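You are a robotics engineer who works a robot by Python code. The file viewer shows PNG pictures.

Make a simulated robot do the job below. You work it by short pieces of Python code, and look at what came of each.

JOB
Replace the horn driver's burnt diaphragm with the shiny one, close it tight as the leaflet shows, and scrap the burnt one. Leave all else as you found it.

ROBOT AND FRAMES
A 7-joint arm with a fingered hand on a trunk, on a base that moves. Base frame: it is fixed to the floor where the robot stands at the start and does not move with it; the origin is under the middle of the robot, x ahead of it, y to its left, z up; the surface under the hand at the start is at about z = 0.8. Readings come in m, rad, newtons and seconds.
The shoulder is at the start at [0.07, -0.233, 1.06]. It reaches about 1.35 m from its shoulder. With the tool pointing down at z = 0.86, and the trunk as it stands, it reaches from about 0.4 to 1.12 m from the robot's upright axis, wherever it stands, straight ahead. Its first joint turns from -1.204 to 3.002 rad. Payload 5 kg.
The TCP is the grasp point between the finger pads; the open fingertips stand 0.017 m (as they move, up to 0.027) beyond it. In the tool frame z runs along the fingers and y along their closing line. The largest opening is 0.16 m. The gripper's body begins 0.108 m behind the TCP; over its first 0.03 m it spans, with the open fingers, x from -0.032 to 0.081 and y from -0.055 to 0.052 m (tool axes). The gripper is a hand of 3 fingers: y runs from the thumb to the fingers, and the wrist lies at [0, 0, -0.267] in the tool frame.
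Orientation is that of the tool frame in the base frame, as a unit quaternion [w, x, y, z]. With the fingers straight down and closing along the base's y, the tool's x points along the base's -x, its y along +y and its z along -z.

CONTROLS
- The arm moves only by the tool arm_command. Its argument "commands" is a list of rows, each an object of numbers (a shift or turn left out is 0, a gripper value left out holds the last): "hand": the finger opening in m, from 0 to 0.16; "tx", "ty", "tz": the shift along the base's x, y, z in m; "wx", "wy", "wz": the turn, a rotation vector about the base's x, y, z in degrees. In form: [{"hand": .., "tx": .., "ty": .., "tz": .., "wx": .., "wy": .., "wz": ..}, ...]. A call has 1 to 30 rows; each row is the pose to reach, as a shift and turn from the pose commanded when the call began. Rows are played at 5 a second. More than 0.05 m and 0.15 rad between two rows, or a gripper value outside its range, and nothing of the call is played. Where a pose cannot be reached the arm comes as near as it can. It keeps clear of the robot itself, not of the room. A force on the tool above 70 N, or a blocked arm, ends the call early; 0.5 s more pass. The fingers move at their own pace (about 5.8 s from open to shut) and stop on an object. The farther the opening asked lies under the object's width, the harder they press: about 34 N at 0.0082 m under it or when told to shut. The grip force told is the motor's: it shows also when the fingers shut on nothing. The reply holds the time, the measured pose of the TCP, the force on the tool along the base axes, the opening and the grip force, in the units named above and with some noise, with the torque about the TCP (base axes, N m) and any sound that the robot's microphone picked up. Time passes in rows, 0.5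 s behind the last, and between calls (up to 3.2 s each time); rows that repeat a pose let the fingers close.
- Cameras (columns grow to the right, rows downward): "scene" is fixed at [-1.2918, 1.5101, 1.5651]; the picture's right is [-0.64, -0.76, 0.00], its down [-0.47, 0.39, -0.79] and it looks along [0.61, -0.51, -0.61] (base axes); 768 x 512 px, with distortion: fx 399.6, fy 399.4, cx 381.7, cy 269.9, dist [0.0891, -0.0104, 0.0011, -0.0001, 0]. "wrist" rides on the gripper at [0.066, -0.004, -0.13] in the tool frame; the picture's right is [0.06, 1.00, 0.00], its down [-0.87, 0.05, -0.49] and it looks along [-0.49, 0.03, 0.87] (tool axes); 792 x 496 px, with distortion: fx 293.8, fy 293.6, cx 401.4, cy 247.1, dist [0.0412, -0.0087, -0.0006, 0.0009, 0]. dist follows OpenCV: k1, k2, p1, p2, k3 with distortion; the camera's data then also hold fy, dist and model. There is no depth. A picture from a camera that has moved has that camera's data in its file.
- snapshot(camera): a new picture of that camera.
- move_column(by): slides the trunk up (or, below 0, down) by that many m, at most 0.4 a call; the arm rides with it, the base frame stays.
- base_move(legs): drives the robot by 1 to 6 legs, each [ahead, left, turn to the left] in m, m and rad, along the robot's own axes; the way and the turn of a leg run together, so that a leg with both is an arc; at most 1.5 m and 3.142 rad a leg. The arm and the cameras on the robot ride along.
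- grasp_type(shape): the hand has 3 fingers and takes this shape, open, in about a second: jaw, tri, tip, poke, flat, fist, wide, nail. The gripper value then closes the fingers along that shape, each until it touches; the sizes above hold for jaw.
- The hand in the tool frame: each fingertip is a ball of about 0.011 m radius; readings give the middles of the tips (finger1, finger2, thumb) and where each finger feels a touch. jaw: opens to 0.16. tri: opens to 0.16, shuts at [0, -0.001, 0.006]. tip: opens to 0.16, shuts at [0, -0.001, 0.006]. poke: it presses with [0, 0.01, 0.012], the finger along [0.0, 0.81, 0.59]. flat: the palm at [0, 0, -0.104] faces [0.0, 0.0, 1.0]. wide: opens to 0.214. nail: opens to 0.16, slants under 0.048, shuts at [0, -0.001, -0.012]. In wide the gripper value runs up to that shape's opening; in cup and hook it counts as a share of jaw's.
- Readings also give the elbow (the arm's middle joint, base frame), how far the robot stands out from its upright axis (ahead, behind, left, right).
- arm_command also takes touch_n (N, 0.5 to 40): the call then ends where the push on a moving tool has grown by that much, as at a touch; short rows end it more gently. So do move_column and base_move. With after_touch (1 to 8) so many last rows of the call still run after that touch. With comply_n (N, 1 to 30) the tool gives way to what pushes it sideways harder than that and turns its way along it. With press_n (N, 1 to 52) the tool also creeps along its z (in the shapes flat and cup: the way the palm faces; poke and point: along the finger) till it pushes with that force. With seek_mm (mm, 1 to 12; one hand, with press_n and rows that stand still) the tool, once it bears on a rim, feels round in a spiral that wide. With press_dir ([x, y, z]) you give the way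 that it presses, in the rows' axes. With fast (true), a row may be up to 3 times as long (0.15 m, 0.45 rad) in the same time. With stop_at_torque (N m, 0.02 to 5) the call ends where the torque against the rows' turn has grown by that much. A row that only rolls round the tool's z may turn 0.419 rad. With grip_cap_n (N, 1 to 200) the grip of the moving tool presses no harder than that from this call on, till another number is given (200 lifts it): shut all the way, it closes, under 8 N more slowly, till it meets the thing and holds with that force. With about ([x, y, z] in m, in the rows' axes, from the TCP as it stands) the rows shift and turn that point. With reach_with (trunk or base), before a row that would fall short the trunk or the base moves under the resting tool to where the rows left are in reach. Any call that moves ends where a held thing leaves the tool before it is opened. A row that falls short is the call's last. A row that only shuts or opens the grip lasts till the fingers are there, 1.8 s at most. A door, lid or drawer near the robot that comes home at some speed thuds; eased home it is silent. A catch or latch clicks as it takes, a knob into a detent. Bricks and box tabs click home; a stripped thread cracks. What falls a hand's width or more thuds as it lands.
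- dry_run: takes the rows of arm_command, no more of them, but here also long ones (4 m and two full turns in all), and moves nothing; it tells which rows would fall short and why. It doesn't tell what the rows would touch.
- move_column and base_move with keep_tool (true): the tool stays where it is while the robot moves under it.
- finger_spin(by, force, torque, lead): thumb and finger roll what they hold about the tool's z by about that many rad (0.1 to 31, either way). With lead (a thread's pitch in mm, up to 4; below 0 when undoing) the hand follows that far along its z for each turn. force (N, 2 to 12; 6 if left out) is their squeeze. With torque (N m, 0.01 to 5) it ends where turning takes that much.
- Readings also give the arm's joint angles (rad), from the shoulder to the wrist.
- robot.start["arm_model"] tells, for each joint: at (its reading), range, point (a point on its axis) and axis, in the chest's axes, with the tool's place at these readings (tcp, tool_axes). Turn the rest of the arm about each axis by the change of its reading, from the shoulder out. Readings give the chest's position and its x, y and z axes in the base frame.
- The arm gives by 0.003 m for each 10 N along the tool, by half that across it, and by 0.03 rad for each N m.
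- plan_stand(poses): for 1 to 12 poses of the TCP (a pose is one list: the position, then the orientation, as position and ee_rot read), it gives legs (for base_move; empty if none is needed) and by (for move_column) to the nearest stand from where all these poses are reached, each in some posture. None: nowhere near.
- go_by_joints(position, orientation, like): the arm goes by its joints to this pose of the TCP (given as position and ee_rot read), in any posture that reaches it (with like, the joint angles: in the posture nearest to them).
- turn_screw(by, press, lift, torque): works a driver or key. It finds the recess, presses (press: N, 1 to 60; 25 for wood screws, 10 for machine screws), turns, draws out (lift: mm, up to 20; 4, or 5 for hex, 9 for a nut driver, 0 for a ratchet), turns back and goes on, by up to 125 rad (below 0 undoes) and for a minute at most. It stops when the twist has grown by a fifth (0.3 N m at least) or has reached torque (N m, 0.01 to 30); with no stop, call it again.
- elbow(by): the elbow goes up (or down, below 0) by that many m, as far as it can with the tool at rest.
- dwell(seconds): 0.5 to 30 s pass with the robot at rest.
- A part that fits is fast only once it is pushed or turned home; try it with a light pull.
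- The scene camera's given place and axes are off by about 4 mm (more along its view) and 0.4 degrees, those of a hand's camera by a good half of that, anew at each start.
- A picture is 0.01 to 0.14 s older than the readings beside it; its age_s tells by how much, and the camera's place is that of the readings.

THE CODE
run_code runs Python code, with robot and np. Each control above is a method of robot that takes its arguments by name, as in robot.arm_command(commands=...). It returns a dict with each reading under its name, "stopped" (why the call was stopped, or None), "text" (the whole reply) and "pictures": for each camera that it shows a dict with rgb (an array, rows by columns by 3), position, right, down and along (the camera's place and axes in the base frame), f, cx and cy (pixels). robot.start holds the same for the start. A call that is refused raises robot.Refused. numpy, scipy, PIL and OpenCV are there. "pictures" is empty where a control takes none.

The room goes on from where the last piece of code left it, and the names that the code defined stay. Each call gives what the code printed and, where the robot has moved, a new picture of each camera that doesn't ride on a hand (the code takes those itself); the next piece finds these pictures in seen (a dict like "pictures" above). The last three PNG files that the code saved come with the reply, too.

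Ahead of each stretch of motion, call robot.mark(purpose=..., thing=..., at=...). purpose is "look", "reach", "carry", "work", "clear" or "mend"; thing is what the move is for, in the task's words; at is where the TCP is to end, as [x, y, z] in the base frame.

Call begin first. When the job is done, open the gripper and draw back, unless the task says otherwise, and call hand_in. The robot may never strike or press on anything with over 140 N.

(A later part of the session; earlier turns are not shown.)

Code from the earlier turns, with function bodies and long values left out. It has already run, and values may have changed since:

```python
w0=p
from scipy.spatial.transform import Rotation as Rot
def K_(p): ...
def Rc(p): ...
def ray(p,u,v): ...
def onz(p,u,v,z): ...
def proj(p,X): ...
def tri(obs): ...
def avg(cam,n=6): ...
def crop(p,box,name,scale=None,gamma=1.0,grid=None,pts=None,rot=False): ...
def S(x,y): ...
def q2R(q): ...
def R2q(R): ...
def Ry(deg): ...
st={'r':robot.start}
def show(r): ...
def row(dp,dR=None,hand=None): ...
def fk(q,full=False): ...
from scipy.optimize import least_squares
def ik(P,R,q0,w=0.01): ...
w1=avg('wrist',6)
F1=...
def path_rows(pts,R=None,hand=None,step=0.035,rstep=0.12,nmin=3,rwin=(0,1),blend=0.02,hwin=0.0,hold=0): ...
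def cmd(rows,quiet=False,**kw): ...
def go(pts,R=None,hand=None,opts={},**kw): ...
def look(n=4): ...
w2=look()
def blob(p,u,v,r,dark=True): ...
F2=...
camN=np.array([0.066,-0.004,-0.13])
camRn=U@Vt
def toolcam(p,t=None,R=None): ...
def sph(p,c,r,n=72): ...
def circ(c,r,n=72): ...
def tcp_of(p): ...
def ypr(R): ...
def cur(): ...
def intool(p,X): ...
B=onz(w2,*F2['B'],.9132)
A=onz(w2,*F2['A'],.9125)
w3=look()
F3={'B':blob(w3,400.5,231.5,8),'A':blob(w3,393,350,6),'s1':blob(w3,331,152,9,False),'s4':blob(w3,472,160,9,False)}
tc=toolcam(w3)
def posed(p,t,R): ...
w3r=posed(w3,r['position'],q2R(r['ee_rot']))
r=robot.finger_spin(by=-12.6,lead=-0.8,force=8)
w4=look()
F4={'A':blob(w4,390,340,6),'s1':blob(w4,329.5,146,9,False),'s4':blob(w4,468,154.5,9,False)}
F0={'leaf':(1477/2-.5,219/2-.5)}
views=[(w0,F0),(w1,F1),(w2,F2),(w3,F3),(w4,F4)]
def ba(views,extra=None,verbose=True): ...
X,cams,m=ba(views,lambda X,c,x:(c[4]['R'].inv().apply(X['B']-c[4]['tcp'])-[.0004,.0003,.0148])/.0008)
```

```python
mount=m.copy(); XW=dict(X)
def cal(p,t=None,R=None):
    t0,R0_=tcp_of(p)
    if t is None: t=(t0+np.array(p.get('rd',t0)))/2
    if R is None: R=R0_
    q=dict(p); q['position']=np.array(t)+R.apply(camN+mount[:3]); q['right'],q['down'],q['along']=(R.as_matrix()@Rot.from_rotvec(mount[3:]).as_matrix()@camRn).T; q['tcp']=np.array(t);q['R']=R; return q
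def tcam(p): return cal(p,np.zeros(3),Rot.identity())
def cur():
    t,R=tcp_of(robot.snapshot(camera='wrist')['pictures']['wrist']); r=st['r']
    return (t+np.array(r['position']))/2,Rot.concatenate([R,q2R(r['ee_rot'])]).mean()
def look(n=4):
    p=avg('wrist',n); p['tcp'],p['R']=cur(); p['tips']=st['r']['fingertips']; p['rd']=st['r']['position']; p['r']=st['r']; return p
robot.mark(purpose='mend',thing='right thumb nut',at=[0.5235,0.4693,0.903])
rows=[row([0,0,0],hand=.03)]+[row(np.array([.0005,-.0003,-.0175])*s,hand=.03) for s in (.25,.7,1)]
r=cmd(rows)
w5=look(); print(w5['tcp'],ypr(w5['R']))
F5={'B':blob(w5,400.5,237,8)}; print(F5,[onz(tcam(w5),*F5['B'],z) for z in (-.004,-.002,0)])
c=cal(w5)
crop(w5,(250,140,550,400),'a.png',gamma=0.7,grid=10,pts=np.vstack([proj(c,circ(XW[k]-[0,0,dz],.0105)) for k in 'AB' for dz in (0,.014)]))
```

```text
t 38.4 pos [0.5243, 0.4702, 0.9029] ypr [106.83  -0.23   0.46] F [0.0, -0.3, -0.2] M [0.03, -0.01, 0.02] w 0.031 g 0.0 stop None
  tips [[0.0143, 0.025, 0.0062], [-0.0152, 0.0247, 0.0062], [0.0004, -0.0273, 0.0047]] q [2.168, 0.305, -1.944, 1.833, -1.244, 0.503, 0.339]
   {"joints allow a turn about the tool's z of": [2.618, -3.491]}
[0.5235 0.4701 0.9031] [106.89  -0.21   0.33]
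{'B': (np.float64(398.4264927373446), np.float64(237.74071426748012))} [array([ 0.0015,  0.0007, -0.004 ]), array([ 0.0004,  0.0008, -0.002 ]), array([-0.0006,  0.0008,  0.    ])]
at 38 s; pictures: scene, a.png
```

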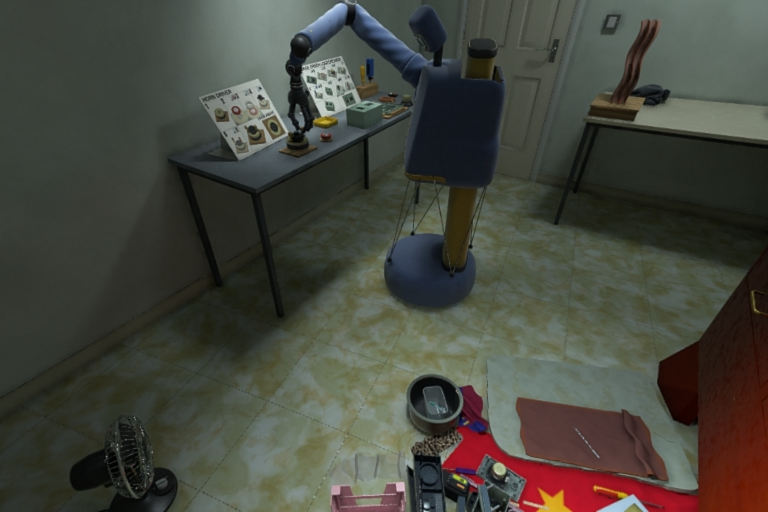

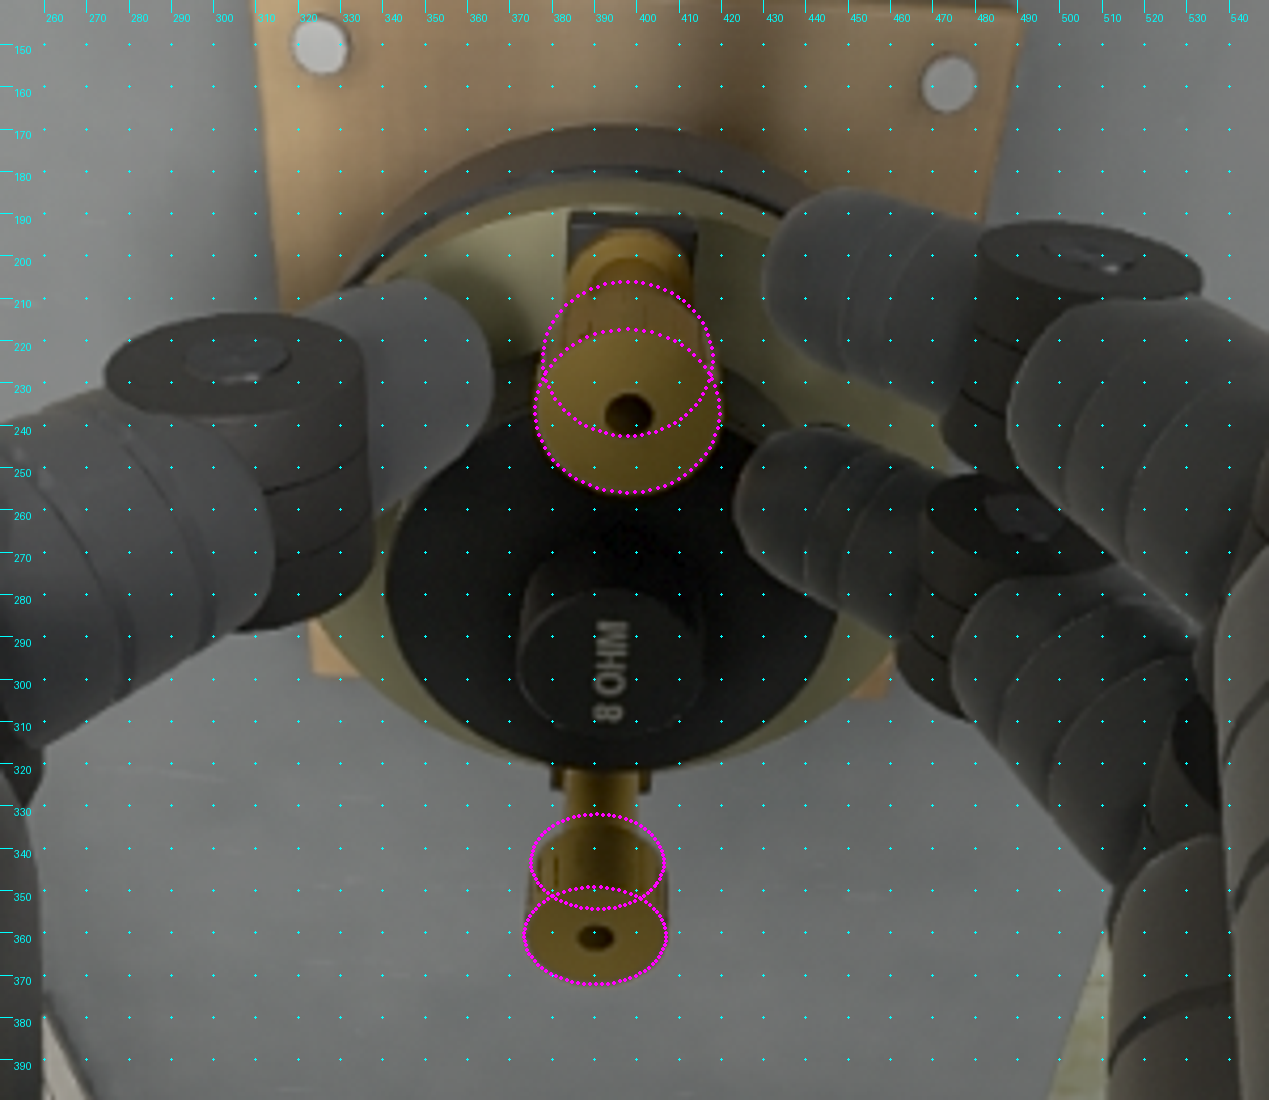

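```python
F5.update(A=blob(w5,390.5,361,6),s1=blob(w5,325.5,150.5,10,False),s4=blob(w5,473.5,159,10,False))
robot.mark(purpose='work',thing='right thumb nut',at=[0.5235,0.4695,0.915])
r=robot.finger_spin(by=-12.6,lead=-0.8,force=10); st['r']=r; print(r['text'])
w6=look(); print(w6['tcp'],ypr(w6['R']))
c=cal(w6)
crop(w6,(250,140,550,400),'a.png',gamma=0.7,grid=10,pts=np.vstack([proj(c,circ(XW[k],.0105)) for k in 'AB']))
```

```text
t: 90.9
position: [0.5239, 0.4698, 0.9048]
ee_rot: [0.001, 0.815, -0.579, -0.003]
force: [0.2, -0.3, -0.6]
mean force: [0.17, 0.48, 0.05]
moment: [0.02, 0.03, 0.01]
width: 0.0178
grip_force: 0.0
shape: tip
fingertips: [[0.0147, 0.0193, 0.0068], [-0.0146, 0.019, 0.0073], [-0.0004, -0.0205, 0.0054]]
touch: [-, -, [-0.0016, -0.0108, 0.0052]]
joint angles: [2.019, 0.34, -1.738, 1.81, -1.452, 0.405, 0.255]
elbow: [0.6792, 0.068, 1.2885]
trunk travel left (down, up): [-0.449, 0.491]
robot x, y, heading: [-0.0003, -0.0019, 0.697]
stands out: [0.78, 0.28, 0.28, 0.465]
chest position: [0.0059, 0.0012, 1.0589]
chest axes: [[0.7645, 0.6446, -0.0048], [-0.6446, 0.7645, 0.0024], [0.0052, 0.0012, 1.0]]
fingers rolled: -12.601
strokes: 6
[0.5234 0.4698 0.9039] [109.19  -0.3    0.23]
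at 91 s; pictures: scene, a.png
```

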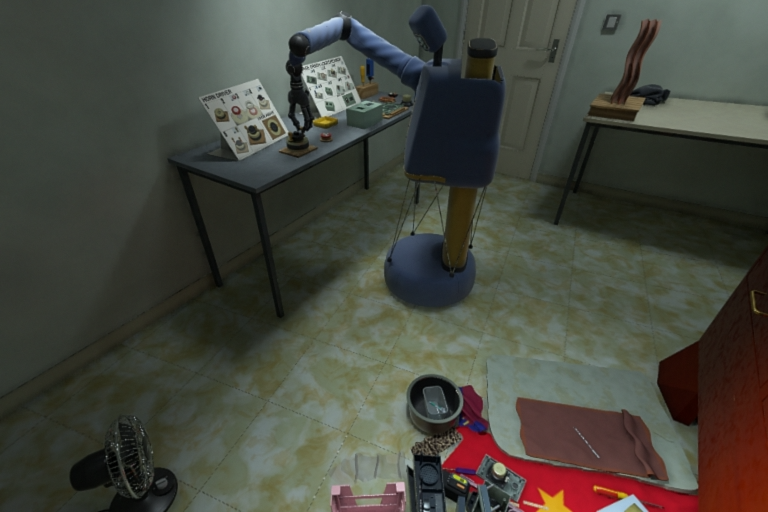

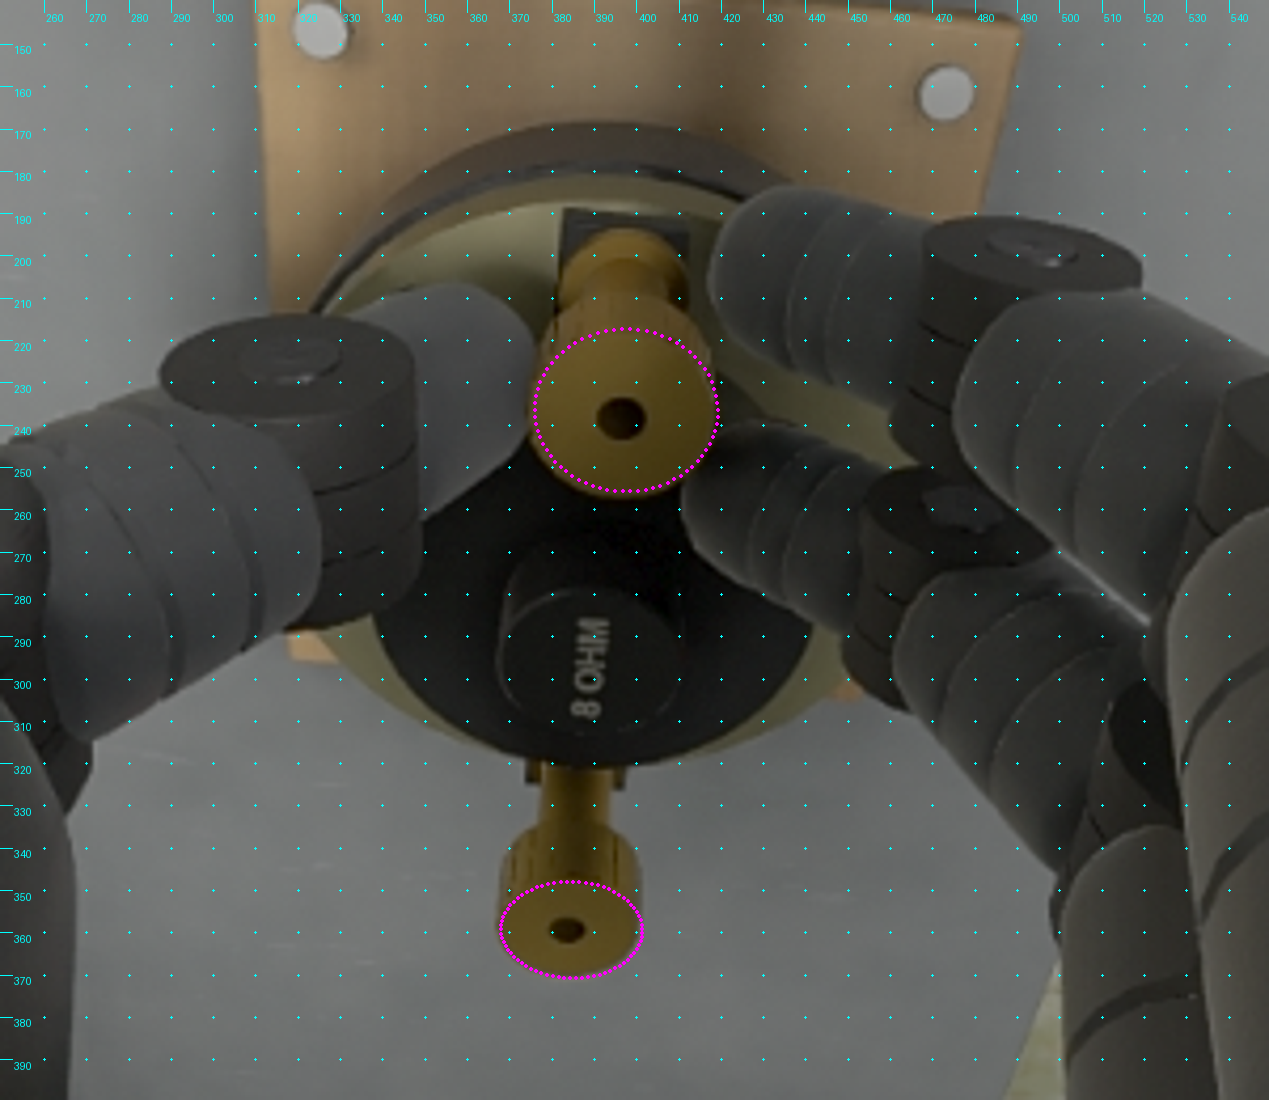

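```python
F6=dict(A=blob(w6,383.7,359.5,6),s1=blob(w6,325,146.5,10,False),s4=blob(w6,473,161.5,10,False)); b6=blob(w6,396.5,238.7,8)
views=[(w0,F0),(w1,F1),(w2,F2),(w3,F3),(w4,F4),(w5,F5),(w6,F6)]
X,cams,m=ba(views,lambda X,c,x:(c[4]['R'].inv().apply(X['B']-c[4]['tcp'])-[.0004,.0003,.0148])/.0008); print(np.linalg.norm(X['A']-X['B']))
mount=m.copy();XW=dict(X)
def height(c,xy,uv):
    s=least_squares(lambda z:proj(c,[xy[0],xy[1],z[0]])[0]-uv,[.9],x_scale=.001); return s.x[0],s.fun
for i,b in [(2,F2['B']),(3,F3['B']),(5,F5['B']),(6,b6)]: print(height(cams[i],X['B'],b))
```

```text
cost 9.28424909486366 mount [ 0.      0.0015  0.0024 -0.0014 -0.0004  0.0007] [0.001  0.0008 0.0013 0.0032 0.0031 0.0032]
leaf [0.7448 0.4236 0.8067] [0.0016 0.0016 0.0025]
B [0.5237 0.469  0.9061] [0.0007 0.0006 0.0009]
A [0.4982 0.5527 0.9054] [0.0008 0.0009 0.0012]
K [0.511  0.5103 0.8984] [0.001  0.0011 0.0026]
s1 [0.5801 0.4662 0.818 ] [0.0007 0.0008 0.0021]
c1 [0.5938 0.4588 0.8127] [0.0008 0.0008 0.0026]
s4 [0.4799 0.435  0.8211] [0.0016 0.001  0.0047]
[0.7998 0.0389 1.0616] [-0.01 -0.   -0.11]
[0.5853 0.5438 1.062 ] [40.18 -0.04 -0.12]
[0.5232 0.4654 0.9711] [107.26  -0.08  -0.28]
[0.5258 0.4684 0.9143] [106.81   0.08   0.1 ]
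[0.5235 0.4695 0.9205] [106.95  -0.31   0.27]
[0.5237 0.4704 0.9026] [106.96  -0.25   0.31]
[0.5227 0.4701 0.9036] [109.13  -0.42   0.21]
0.08757653329238764
(np.float64(0.90592254050272), array([0.1552, 0.0077]))
(np.float64(0.90604085238053), array([ 0.0225, -0.0002]))
(np.float64(0.906214993226085), array([-0.1885, -0.0002]))
(np.float64(0.9080175381778819), array([-0.3329, -0.0058]))
at 91 s; pictures: none, as the robot has not moved
```

```python
import time; t0=time.time()
r=robot.finger_spin(by=-31,lead=-0.9,force=10); st['r']=r; print(r['text']); print(time.time()-t0)
w7=look(); print(w7['tcp'],ypr(w7['R']))
c=cal(w7)
crop(w7,(200,100,600,400),'a.png',gamma=0.7,grid=10,pts=np.vstack([proj(c,circ(XW[k],.0105)) for k in 'AB']))
```

```text
t: 132.5
position: [0.5247, 0.4696, 0.9087]
ee_rot: [0.0, 0.646, 0.763, -0.003]
force: [0.4, 0.7, -1.4]
moment: [0.02, 0.01, 0.03]
width: 0.0089
grip_force: 9.6
shape: tip
fingertips: [[0.0152, 0.0099, 0.0054], [-0.0154, 0.0108, 0.0057], [-0.0001, -0.0188, 0.0036]]
touch: [[0.0081, 0.0043, 0.0061], [-0.0092, 0.0054, 0.0051], [0.0012, -0.0101, 0.0054]]
joint angles: [2.203, 0.291, -1.983, 1.834, -1.21, 0.527, -2.665]
elbow: [0.6323, 0.0604, 1.3722]
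trunk travel left (down, up): [-0.451, 0.489]
robot x, y, heading: [-0.0003, -0.0019, 0.697]
stands out: [0.772, 0.28, 0.28, 0.449]
chest position: [0.0042, 0.0018, 1.0598]
chest axes: [[0.7645, 0.6446, -0.0046], [-0.6446, 0.7645, 0.0023], [0.005, 0.0012, 1.0]]
fingers rolled: -12.392
strokes: 5
stopped: it has come off its thread and is still held
50.88186240196228
[0.5233 0.4687 0.9093] [-80.53  -0.24  -0.3 ]
at 132 s; pictures: scene, a.png
```

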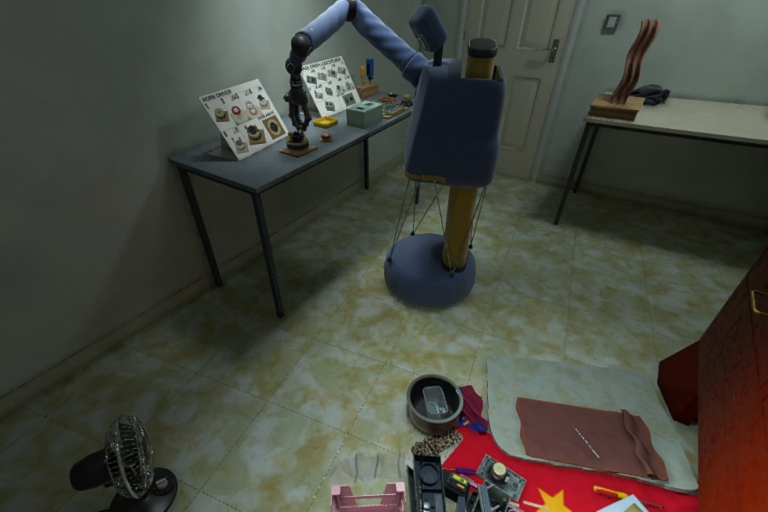

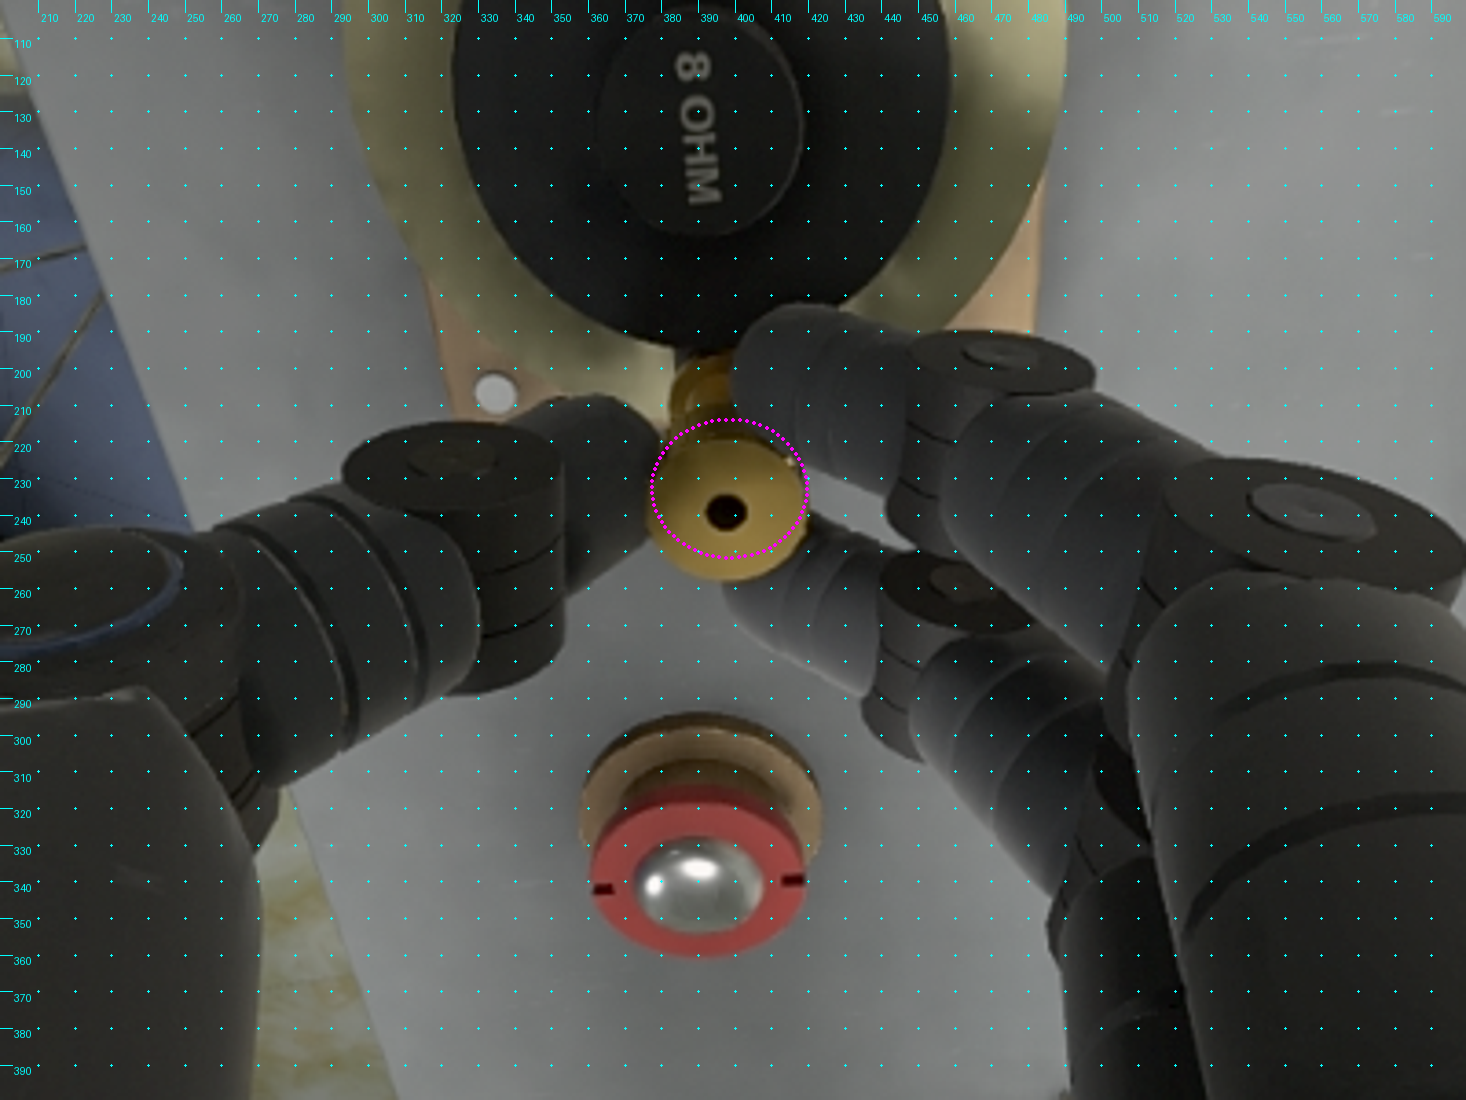

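```python
D=(XW['A']+XW['B'])/2; D[2]=0; uD=(XW['B']-XW['A']); uD[2]=0; uD/=np.linalg.norm(uD); nD=np.array([-uD[1],uD[0],0]); print(D,uD,nD)
def W(u,n,z): return D+u*uD+n*nD+np.array([0,0,z])
def UN(X): X=np.array(X); return np.array([(X-D)@uD,(X-D)@nD,X[2]])
b7=blob(w7,397.5,239.3,8); print(b7,onz(tcam(w7),*b7,-.003))
print('new',UN(onz(c,390,340,.828)))
crop(w7,(0,0,792,496),'a.png',scale=2,gamma=0.8,grid=50,pts=np.vstack([proj(c,circ(W(.105,.105,.802),.01,24)),proj(c,circ(W(.21,.115,.802),.025,24))]))
```

```text
[0.511  0.5108 0.    ] [ 0.2918 -0.9565  0.    ] [0.9565 0.2918 0.    ]
(np.float64(397.6566029924892), np.float64(239.25311964042817)) [ 0.0002  0.0002 -0.003 ]
new [ 0.201  -0.0211  0.828 ]
at 132 s; pictures: a.png
```

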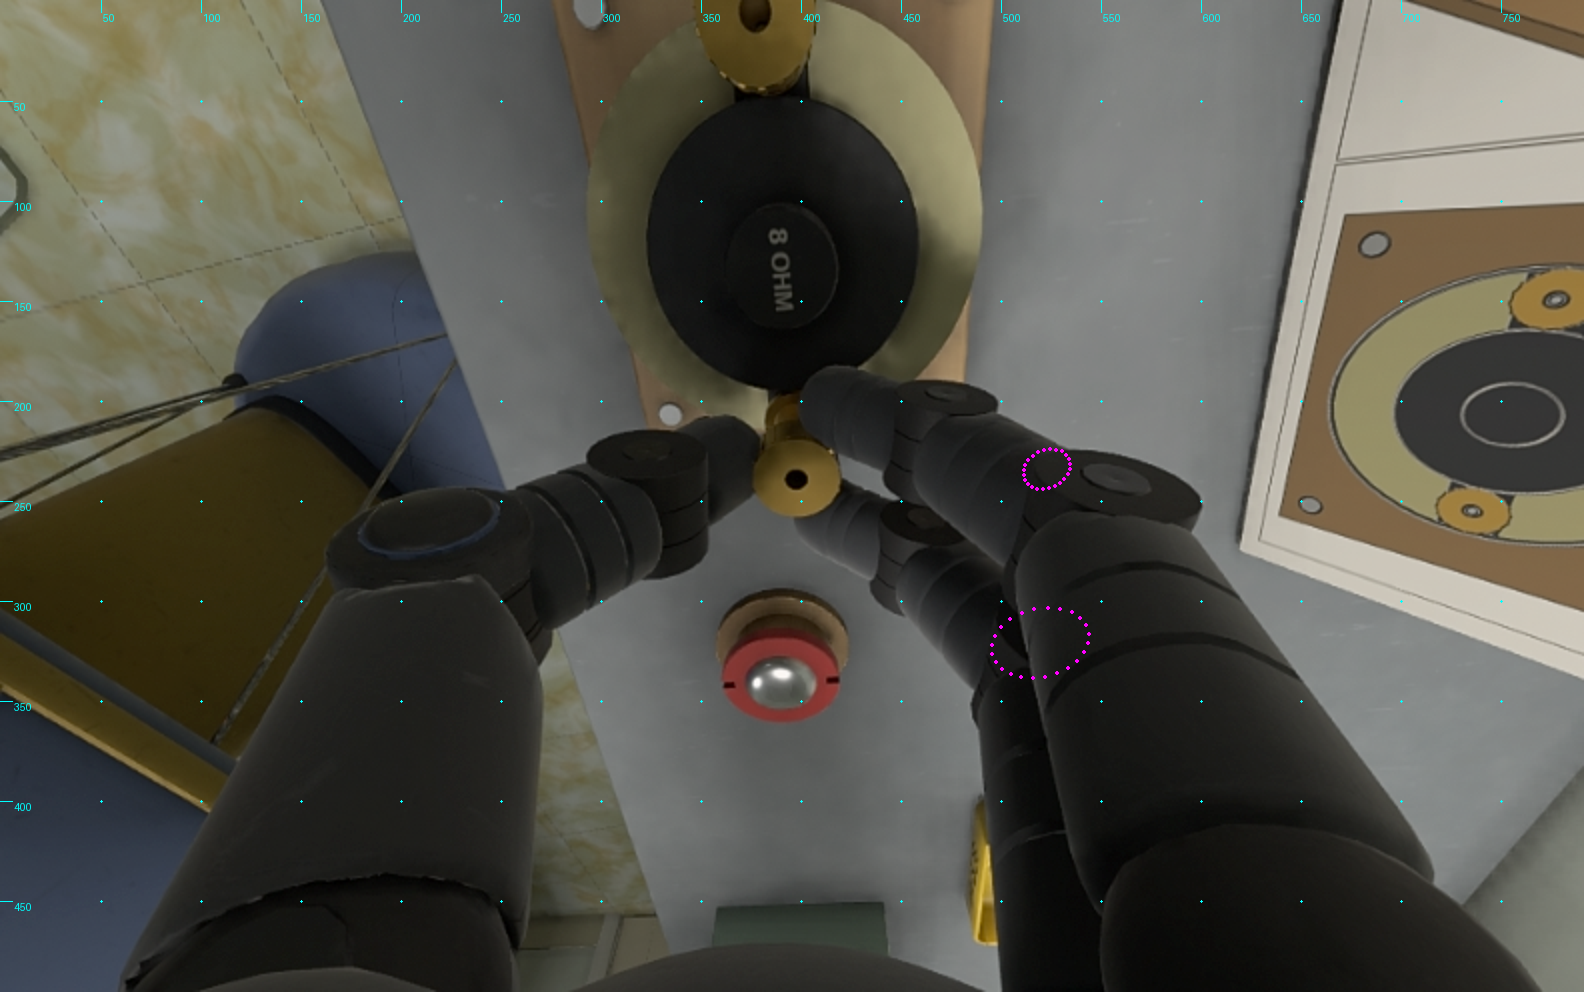

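```python
F7=dict(s4=blob(w7,334.7,206.7,8,False),A=(377.5,5.5))
PB=W(.115,.095,.853)
robot.mark(purpose='carry',thing='right thumb nut',at=[PB[0],PB[1],0.84])
p0,Rr=cur(); offB=p0.copy()
r=go([p0+[0,0,.042],W(.115,.095,.935),PB],Ry(197),rwin=(.15,.9),blend=0.02,step=0.03,rstep=0.14)
w8=look(); c=cal(w8); print(w8['tcp'],ypr(w8['R']))
crop(w8,(0,0,792,496),'a.png',scale=2,gamma=0.8,grid=50)
```

```text
t 136.9 pos [0.6359, 0.4292, 0.852] ypr [-162.98    0.23    0.03] F [0.1, 0.7, -1.1] M [0.01, -0.04, 0.0] w 0.0082 g 34.2 stop None
  tips [[0.0152, 0.0099, 0.0054], [-0.0148, 0.0096, 0.0061], [0.0, -0.0171, 0.0038]] q [2.131, 0.414, -2.068, 1.785, -1.216, 0.436, -1.415]
   {'touch': [[0.0094, 0.0065, 0.0062], [-0.0091, 0.0072, 0.0053], [0.0012, -0.0079, 0.0036]], "joints allow a turn about the tool's z of": [4.363, -1.745]}
[0.6347 0.4293 0.8523] [-162.98    0.09   -0.07]
at 137 s; pictures: scene, a.png
```

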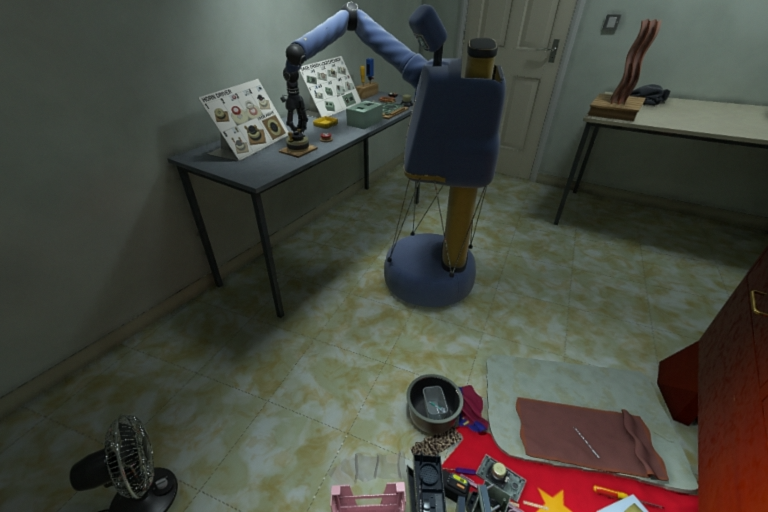

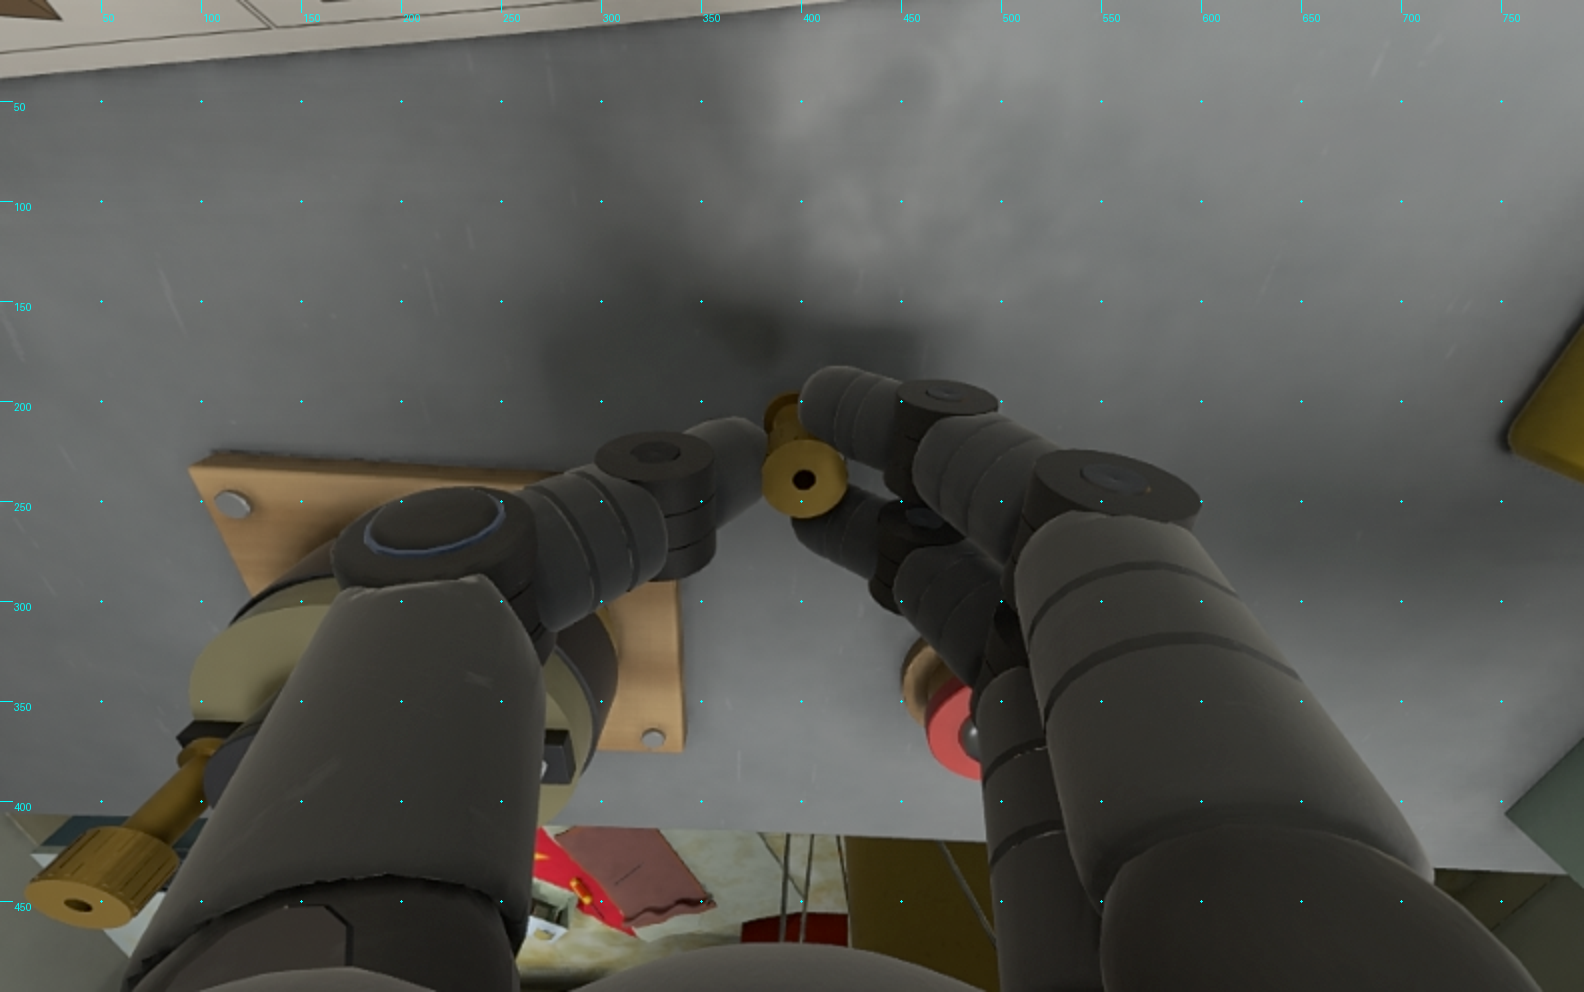

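```python
F8=dict(A=blob(w8,38.5,452,10),s3=blob(w8,116,252,12,False),s4=(326.3,368.5),c3=(94.5,233))
b8=blob(w8,401.5,239.5,8)
t8=tcam(w8); top=onz(t8,*b8,-.003); print(top)
def circ3(c,ax,r,n=72):
    ax=np.array(ax,float);ax/=np.linalg.norm(ax);a=np.cross([0,1,0],ax);a/=np.linalg.norm(a);b=np.cross(ax,a);th=np.linspace(0,2*np.pi,n,endpoint=False)
    return np.array(c)+r*(np.outer(np.cos(th),a)+np.outer(np.sin(th),b))
def nutpts(c,top,ax):
    ax=np.array(ax,float);ax/=np.linalg.norm(ax)
    return np.vstack([proj(c,circ3(top+ax*d,ax,r,48)) for d,r in [(0,.0105),(.0365,.008),(.0365,.0055)]])
crop(w8,(360,180,440,265),'a.png',gamma=0.6,grid=10,pts=nutpts(t8,top,[0,-.06,1]))
crop(w5,(360,180,440,265),'b.png',gamma=0.6,grid=10,pts=nutpts(cams[5],XW['B'],[0,0,-1]))
crop(w8,(0,330,160,480),'c.png',gamma=0.6,grid=10,pts=nutpts(c,XW['A'],[0,0,-1]))
```

```text
[ 0.0002  0.0021 -0.003 ]
at 137 s; pictures: a.png, b.png, c.png
```

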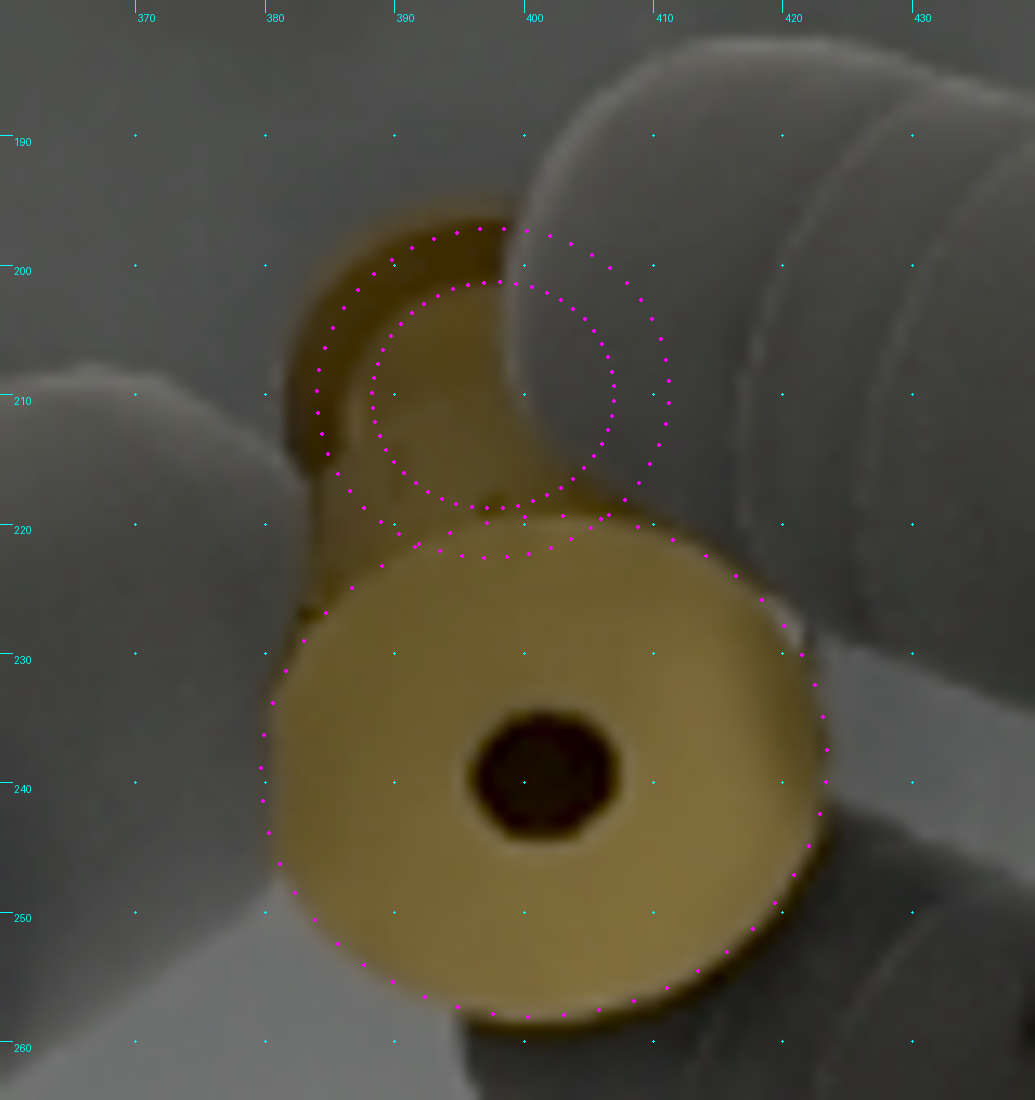

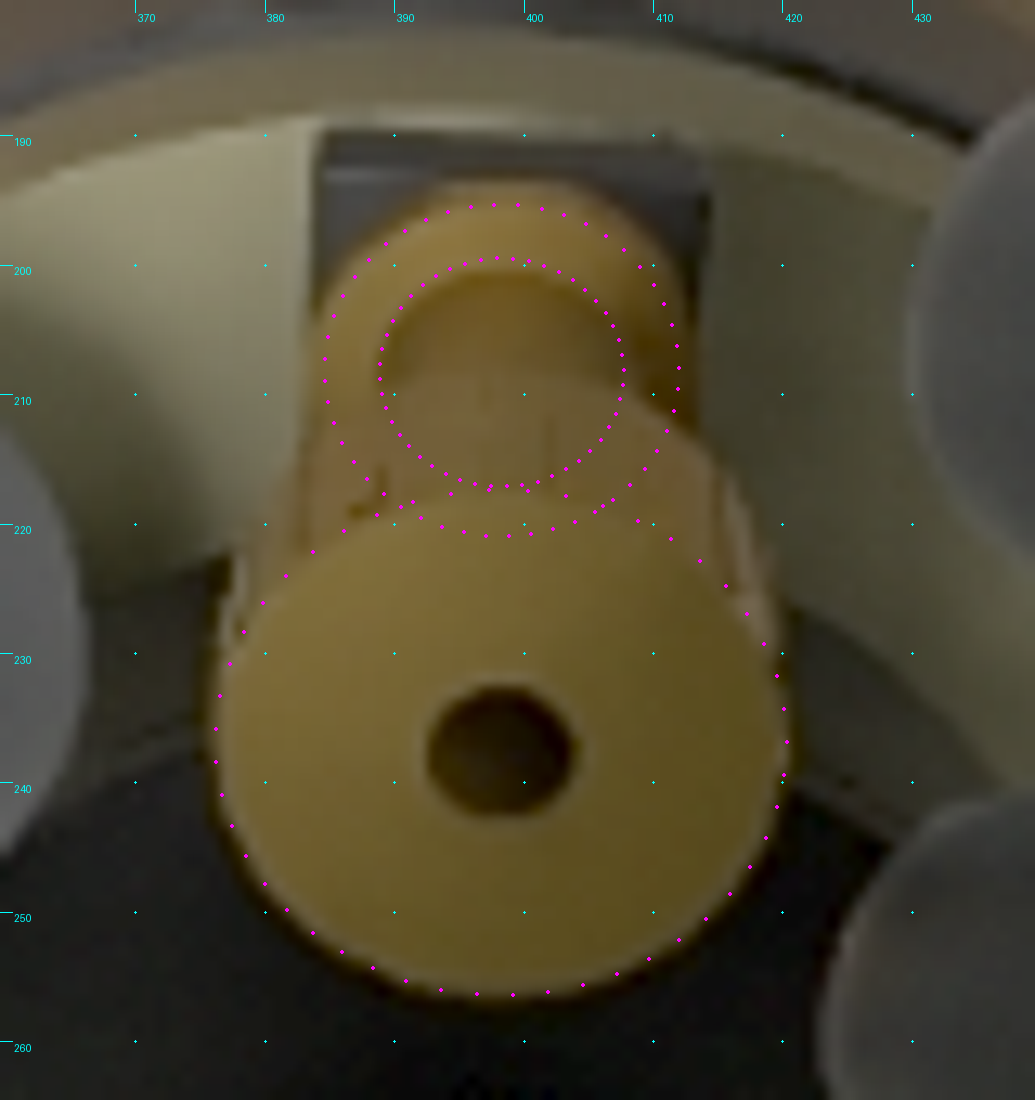

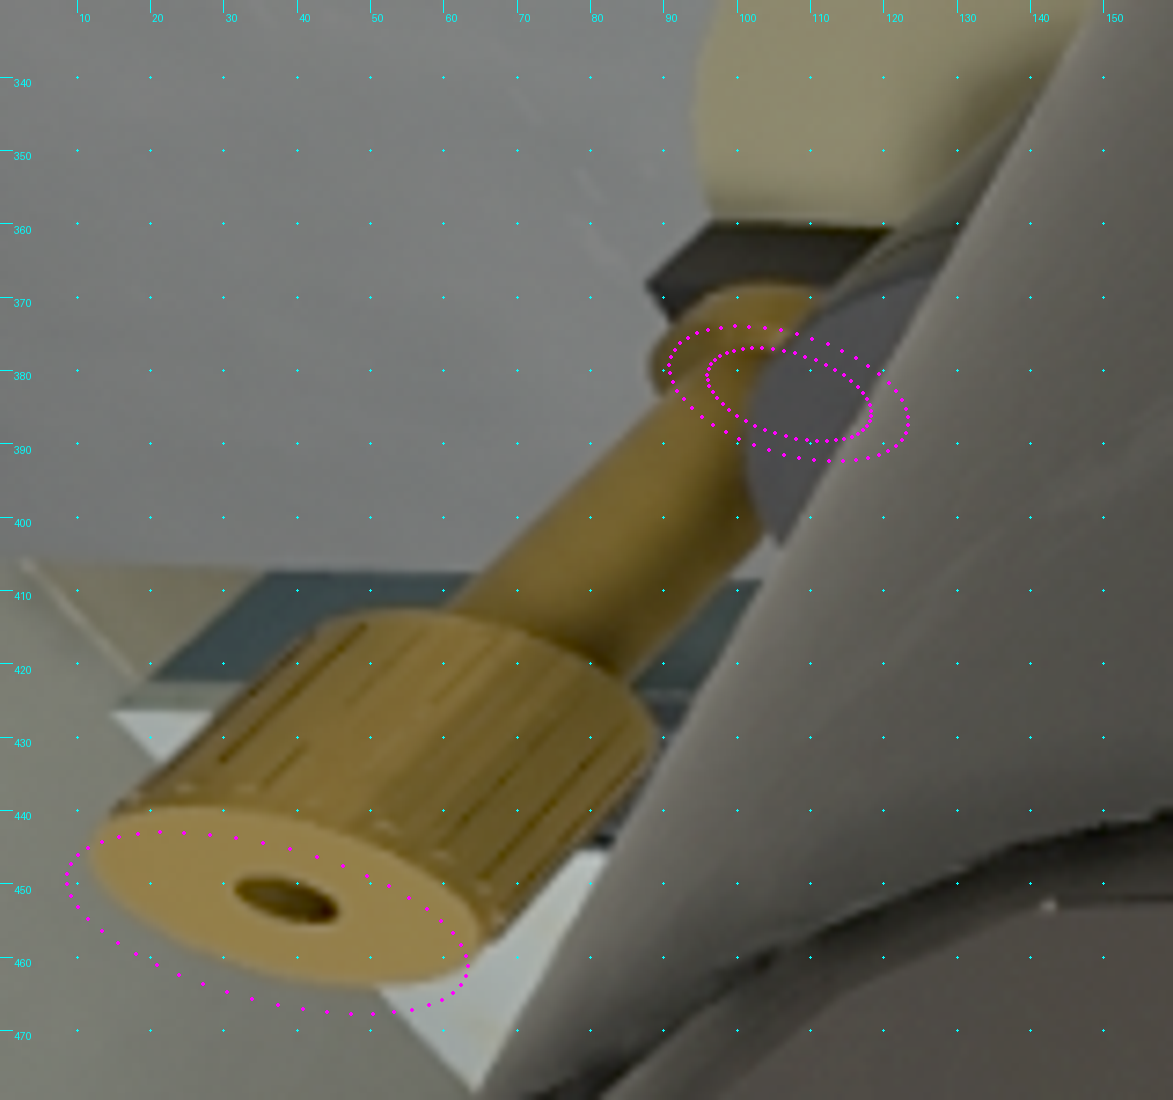

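```python
p0,Rr=cur()
def align(a,b):
    a=np.array(a,float)/np.linalg.norm(a);b=np.array(b,float)/np.linalg.norm(b);v=np.cross(a,b);s=np.linalg.norm(v)
    return Rot.from_rotvec(v/s*np.arctan2(s,a@b)) if s>1e-9 else Rot.identity()
dR=align(Rr.apply([0,-.06,1]),[0,0,-1]).as_rotvec()
rows=[row([0,0,-d],Rot.from_rotvec(dR*min(1,d/.008))) for d in [.004,.008]+list(np.arange(.0095,.024,.0015))]
r=cmd(rows,touch_n=2.5,grip_cap_n=8)
w9=look(); t9=tcam(w9); b9=blob(w9,400,239.5,8); top=onz(t9,*b9,-.003); print(top,w9['tcp'],ypr(w9['R']))
def nutpts(c,top,ax):
    ax=np.array(ax,float);ax/=np.linalg.norm(ax)
    return np.vstack([proj(c,circ3(top+ax*d,ax,r,48)) for d,r in [(0,.0105),(.0372,.0085),(.034,.0055)]])
crop(w9,(340,170,460,275),'a.png',gamma=0.6,grid=10,pts=nutpts(t9,top,w9['R'].inv().apply([0,0,-1])))
```

```text
t 139.5 pos [0.6367, 0.4281, 0.8344] ypr [-162.98   -0.2     3.68] F [0.6, -0.5, 1.0] M [0.01, -0.01, 0.0] w 0.0073 g 8.3 stop stopped in row 10: the force on the tool changed by as much as was asked; the commanded pose now lies on the row's line, as far along as the tool got
  tips [[0.0152, 0.0099, 0.0054], [-0.0148, 0.0096, 0.0061], [0.0001, -0.0187, 0.0045]] q [2.114, 0.368, -2.091, 1.754, -1.248, 0.449, -1.429]
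   {'touch': [[0.0087, 0.0044, 0.006], [-0.0089, 0.0055, 0.0064], [0.0004, -0.0103, 0.0054]], "joints allow a turn about the tool's z of": [4.363, -1.745], 'stopped in row 10': "the force on the tool changed by as much as was asked; the commanded pose now lies on the row's line, as far along as the tool got"}
[ 0.0002  0.0002 -0.003 ] [0.6357 0.4284 0.8353] [-162.98   -0.25    3.59]
at 140 s; pictures: scene, a.png
```

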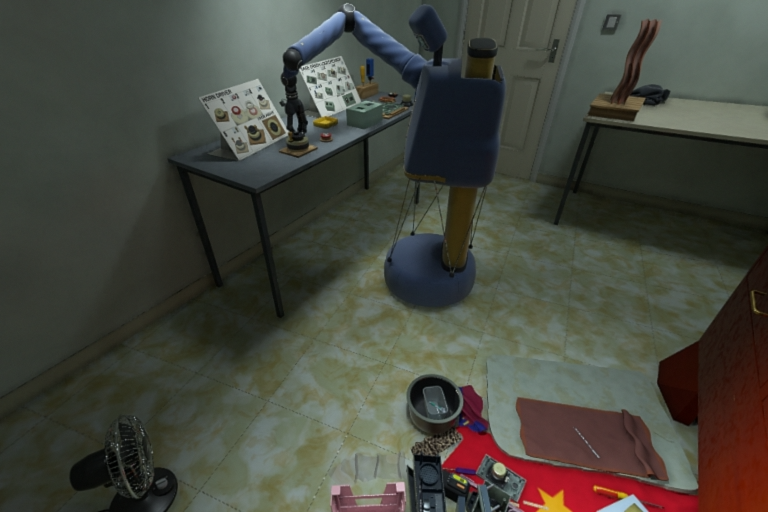

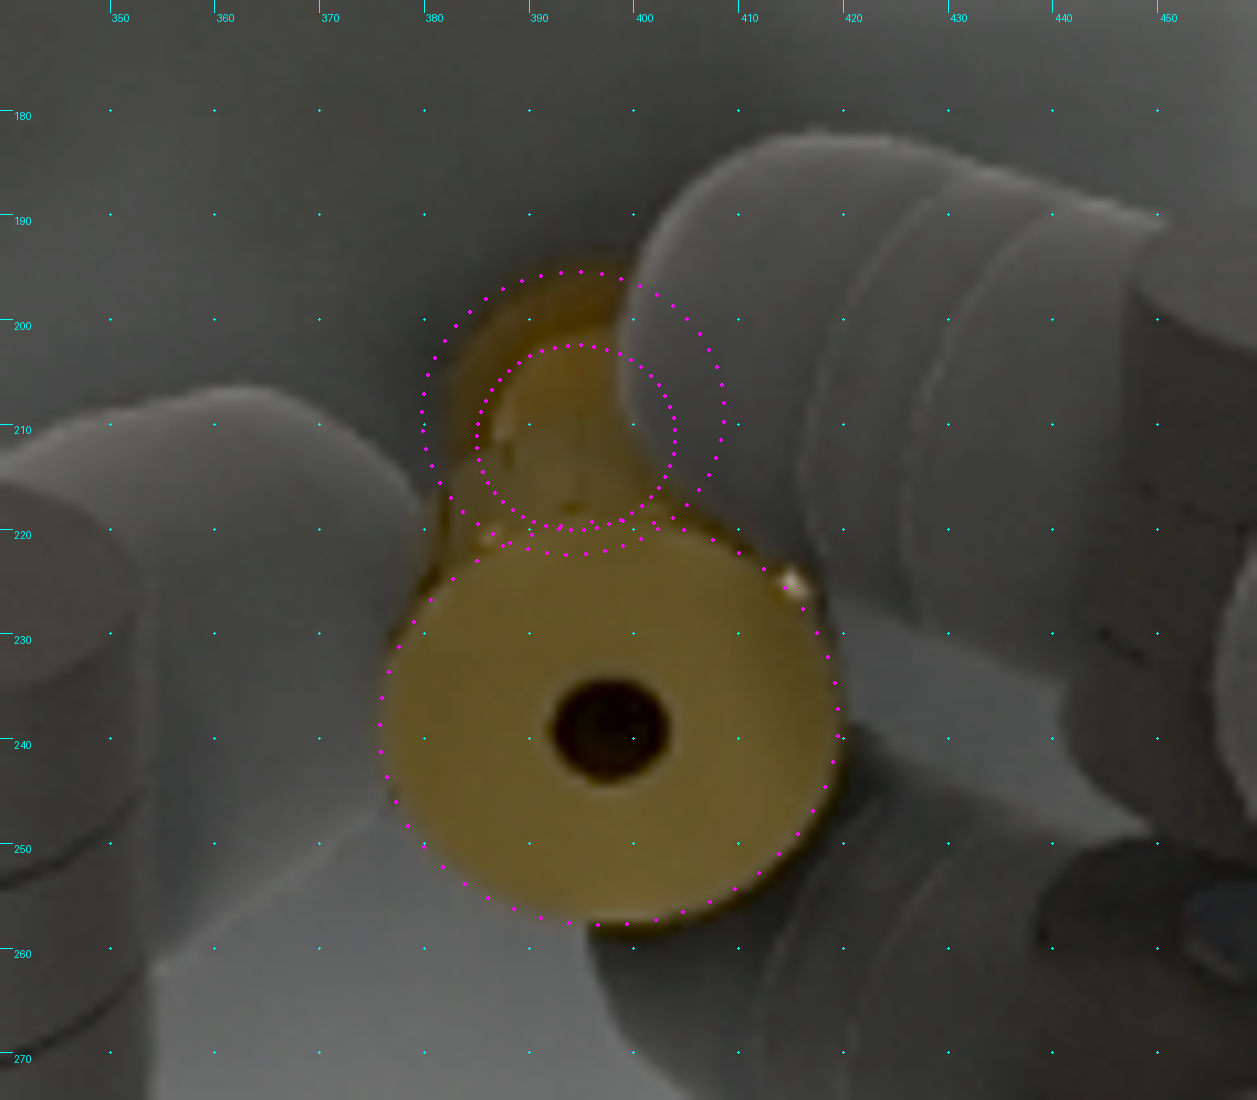

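```python
robot.mark(purpose='clear',thing='right thumb nut',at=[0.636,0.428,0.88])
r=cmd([row([0,0,0],hand=.034)])
w10=look(); c=cal(w10); b10=blob(w10,399,239.5,8); NB=onz(c,*b10,.838); print(b10,NB,w10['tcp'])
crop(w10,(340,170,460,275),'a.png',gamma=0.6,grid=10,pts=nutpts(c,NB,[0,0,-1]))
```

```text
t 140.7 pos [0.6366, 0.4281, 0.834] ypr [-162.98   -0.2     3.68] F [0.2, -0.2, 0.1] M [-0.01, 0.0, 0.01] w 0.0335 g 0.0 stop None
  tips [[0.0148, 0.0273, 0.0072], [-0.0145, 0.0269, 0.0059], [0.0006, -0.0291, 0.005]] q [2.114, 0.368, -2.091, 1.754, -1.248, 0.449, -1.429]
   {'mean force': [-0.08, -0.25, 0.59], "joints allow a turn about the tool's z of": [4.363, -1.745]}
(np.float64(401.08544530172196), np.float64(239.27957181544122)) [0.6364 0.427  0.838 ] [0.6356 0.4284 0.8349]
at 141 s; pictures: scene, a.png
```

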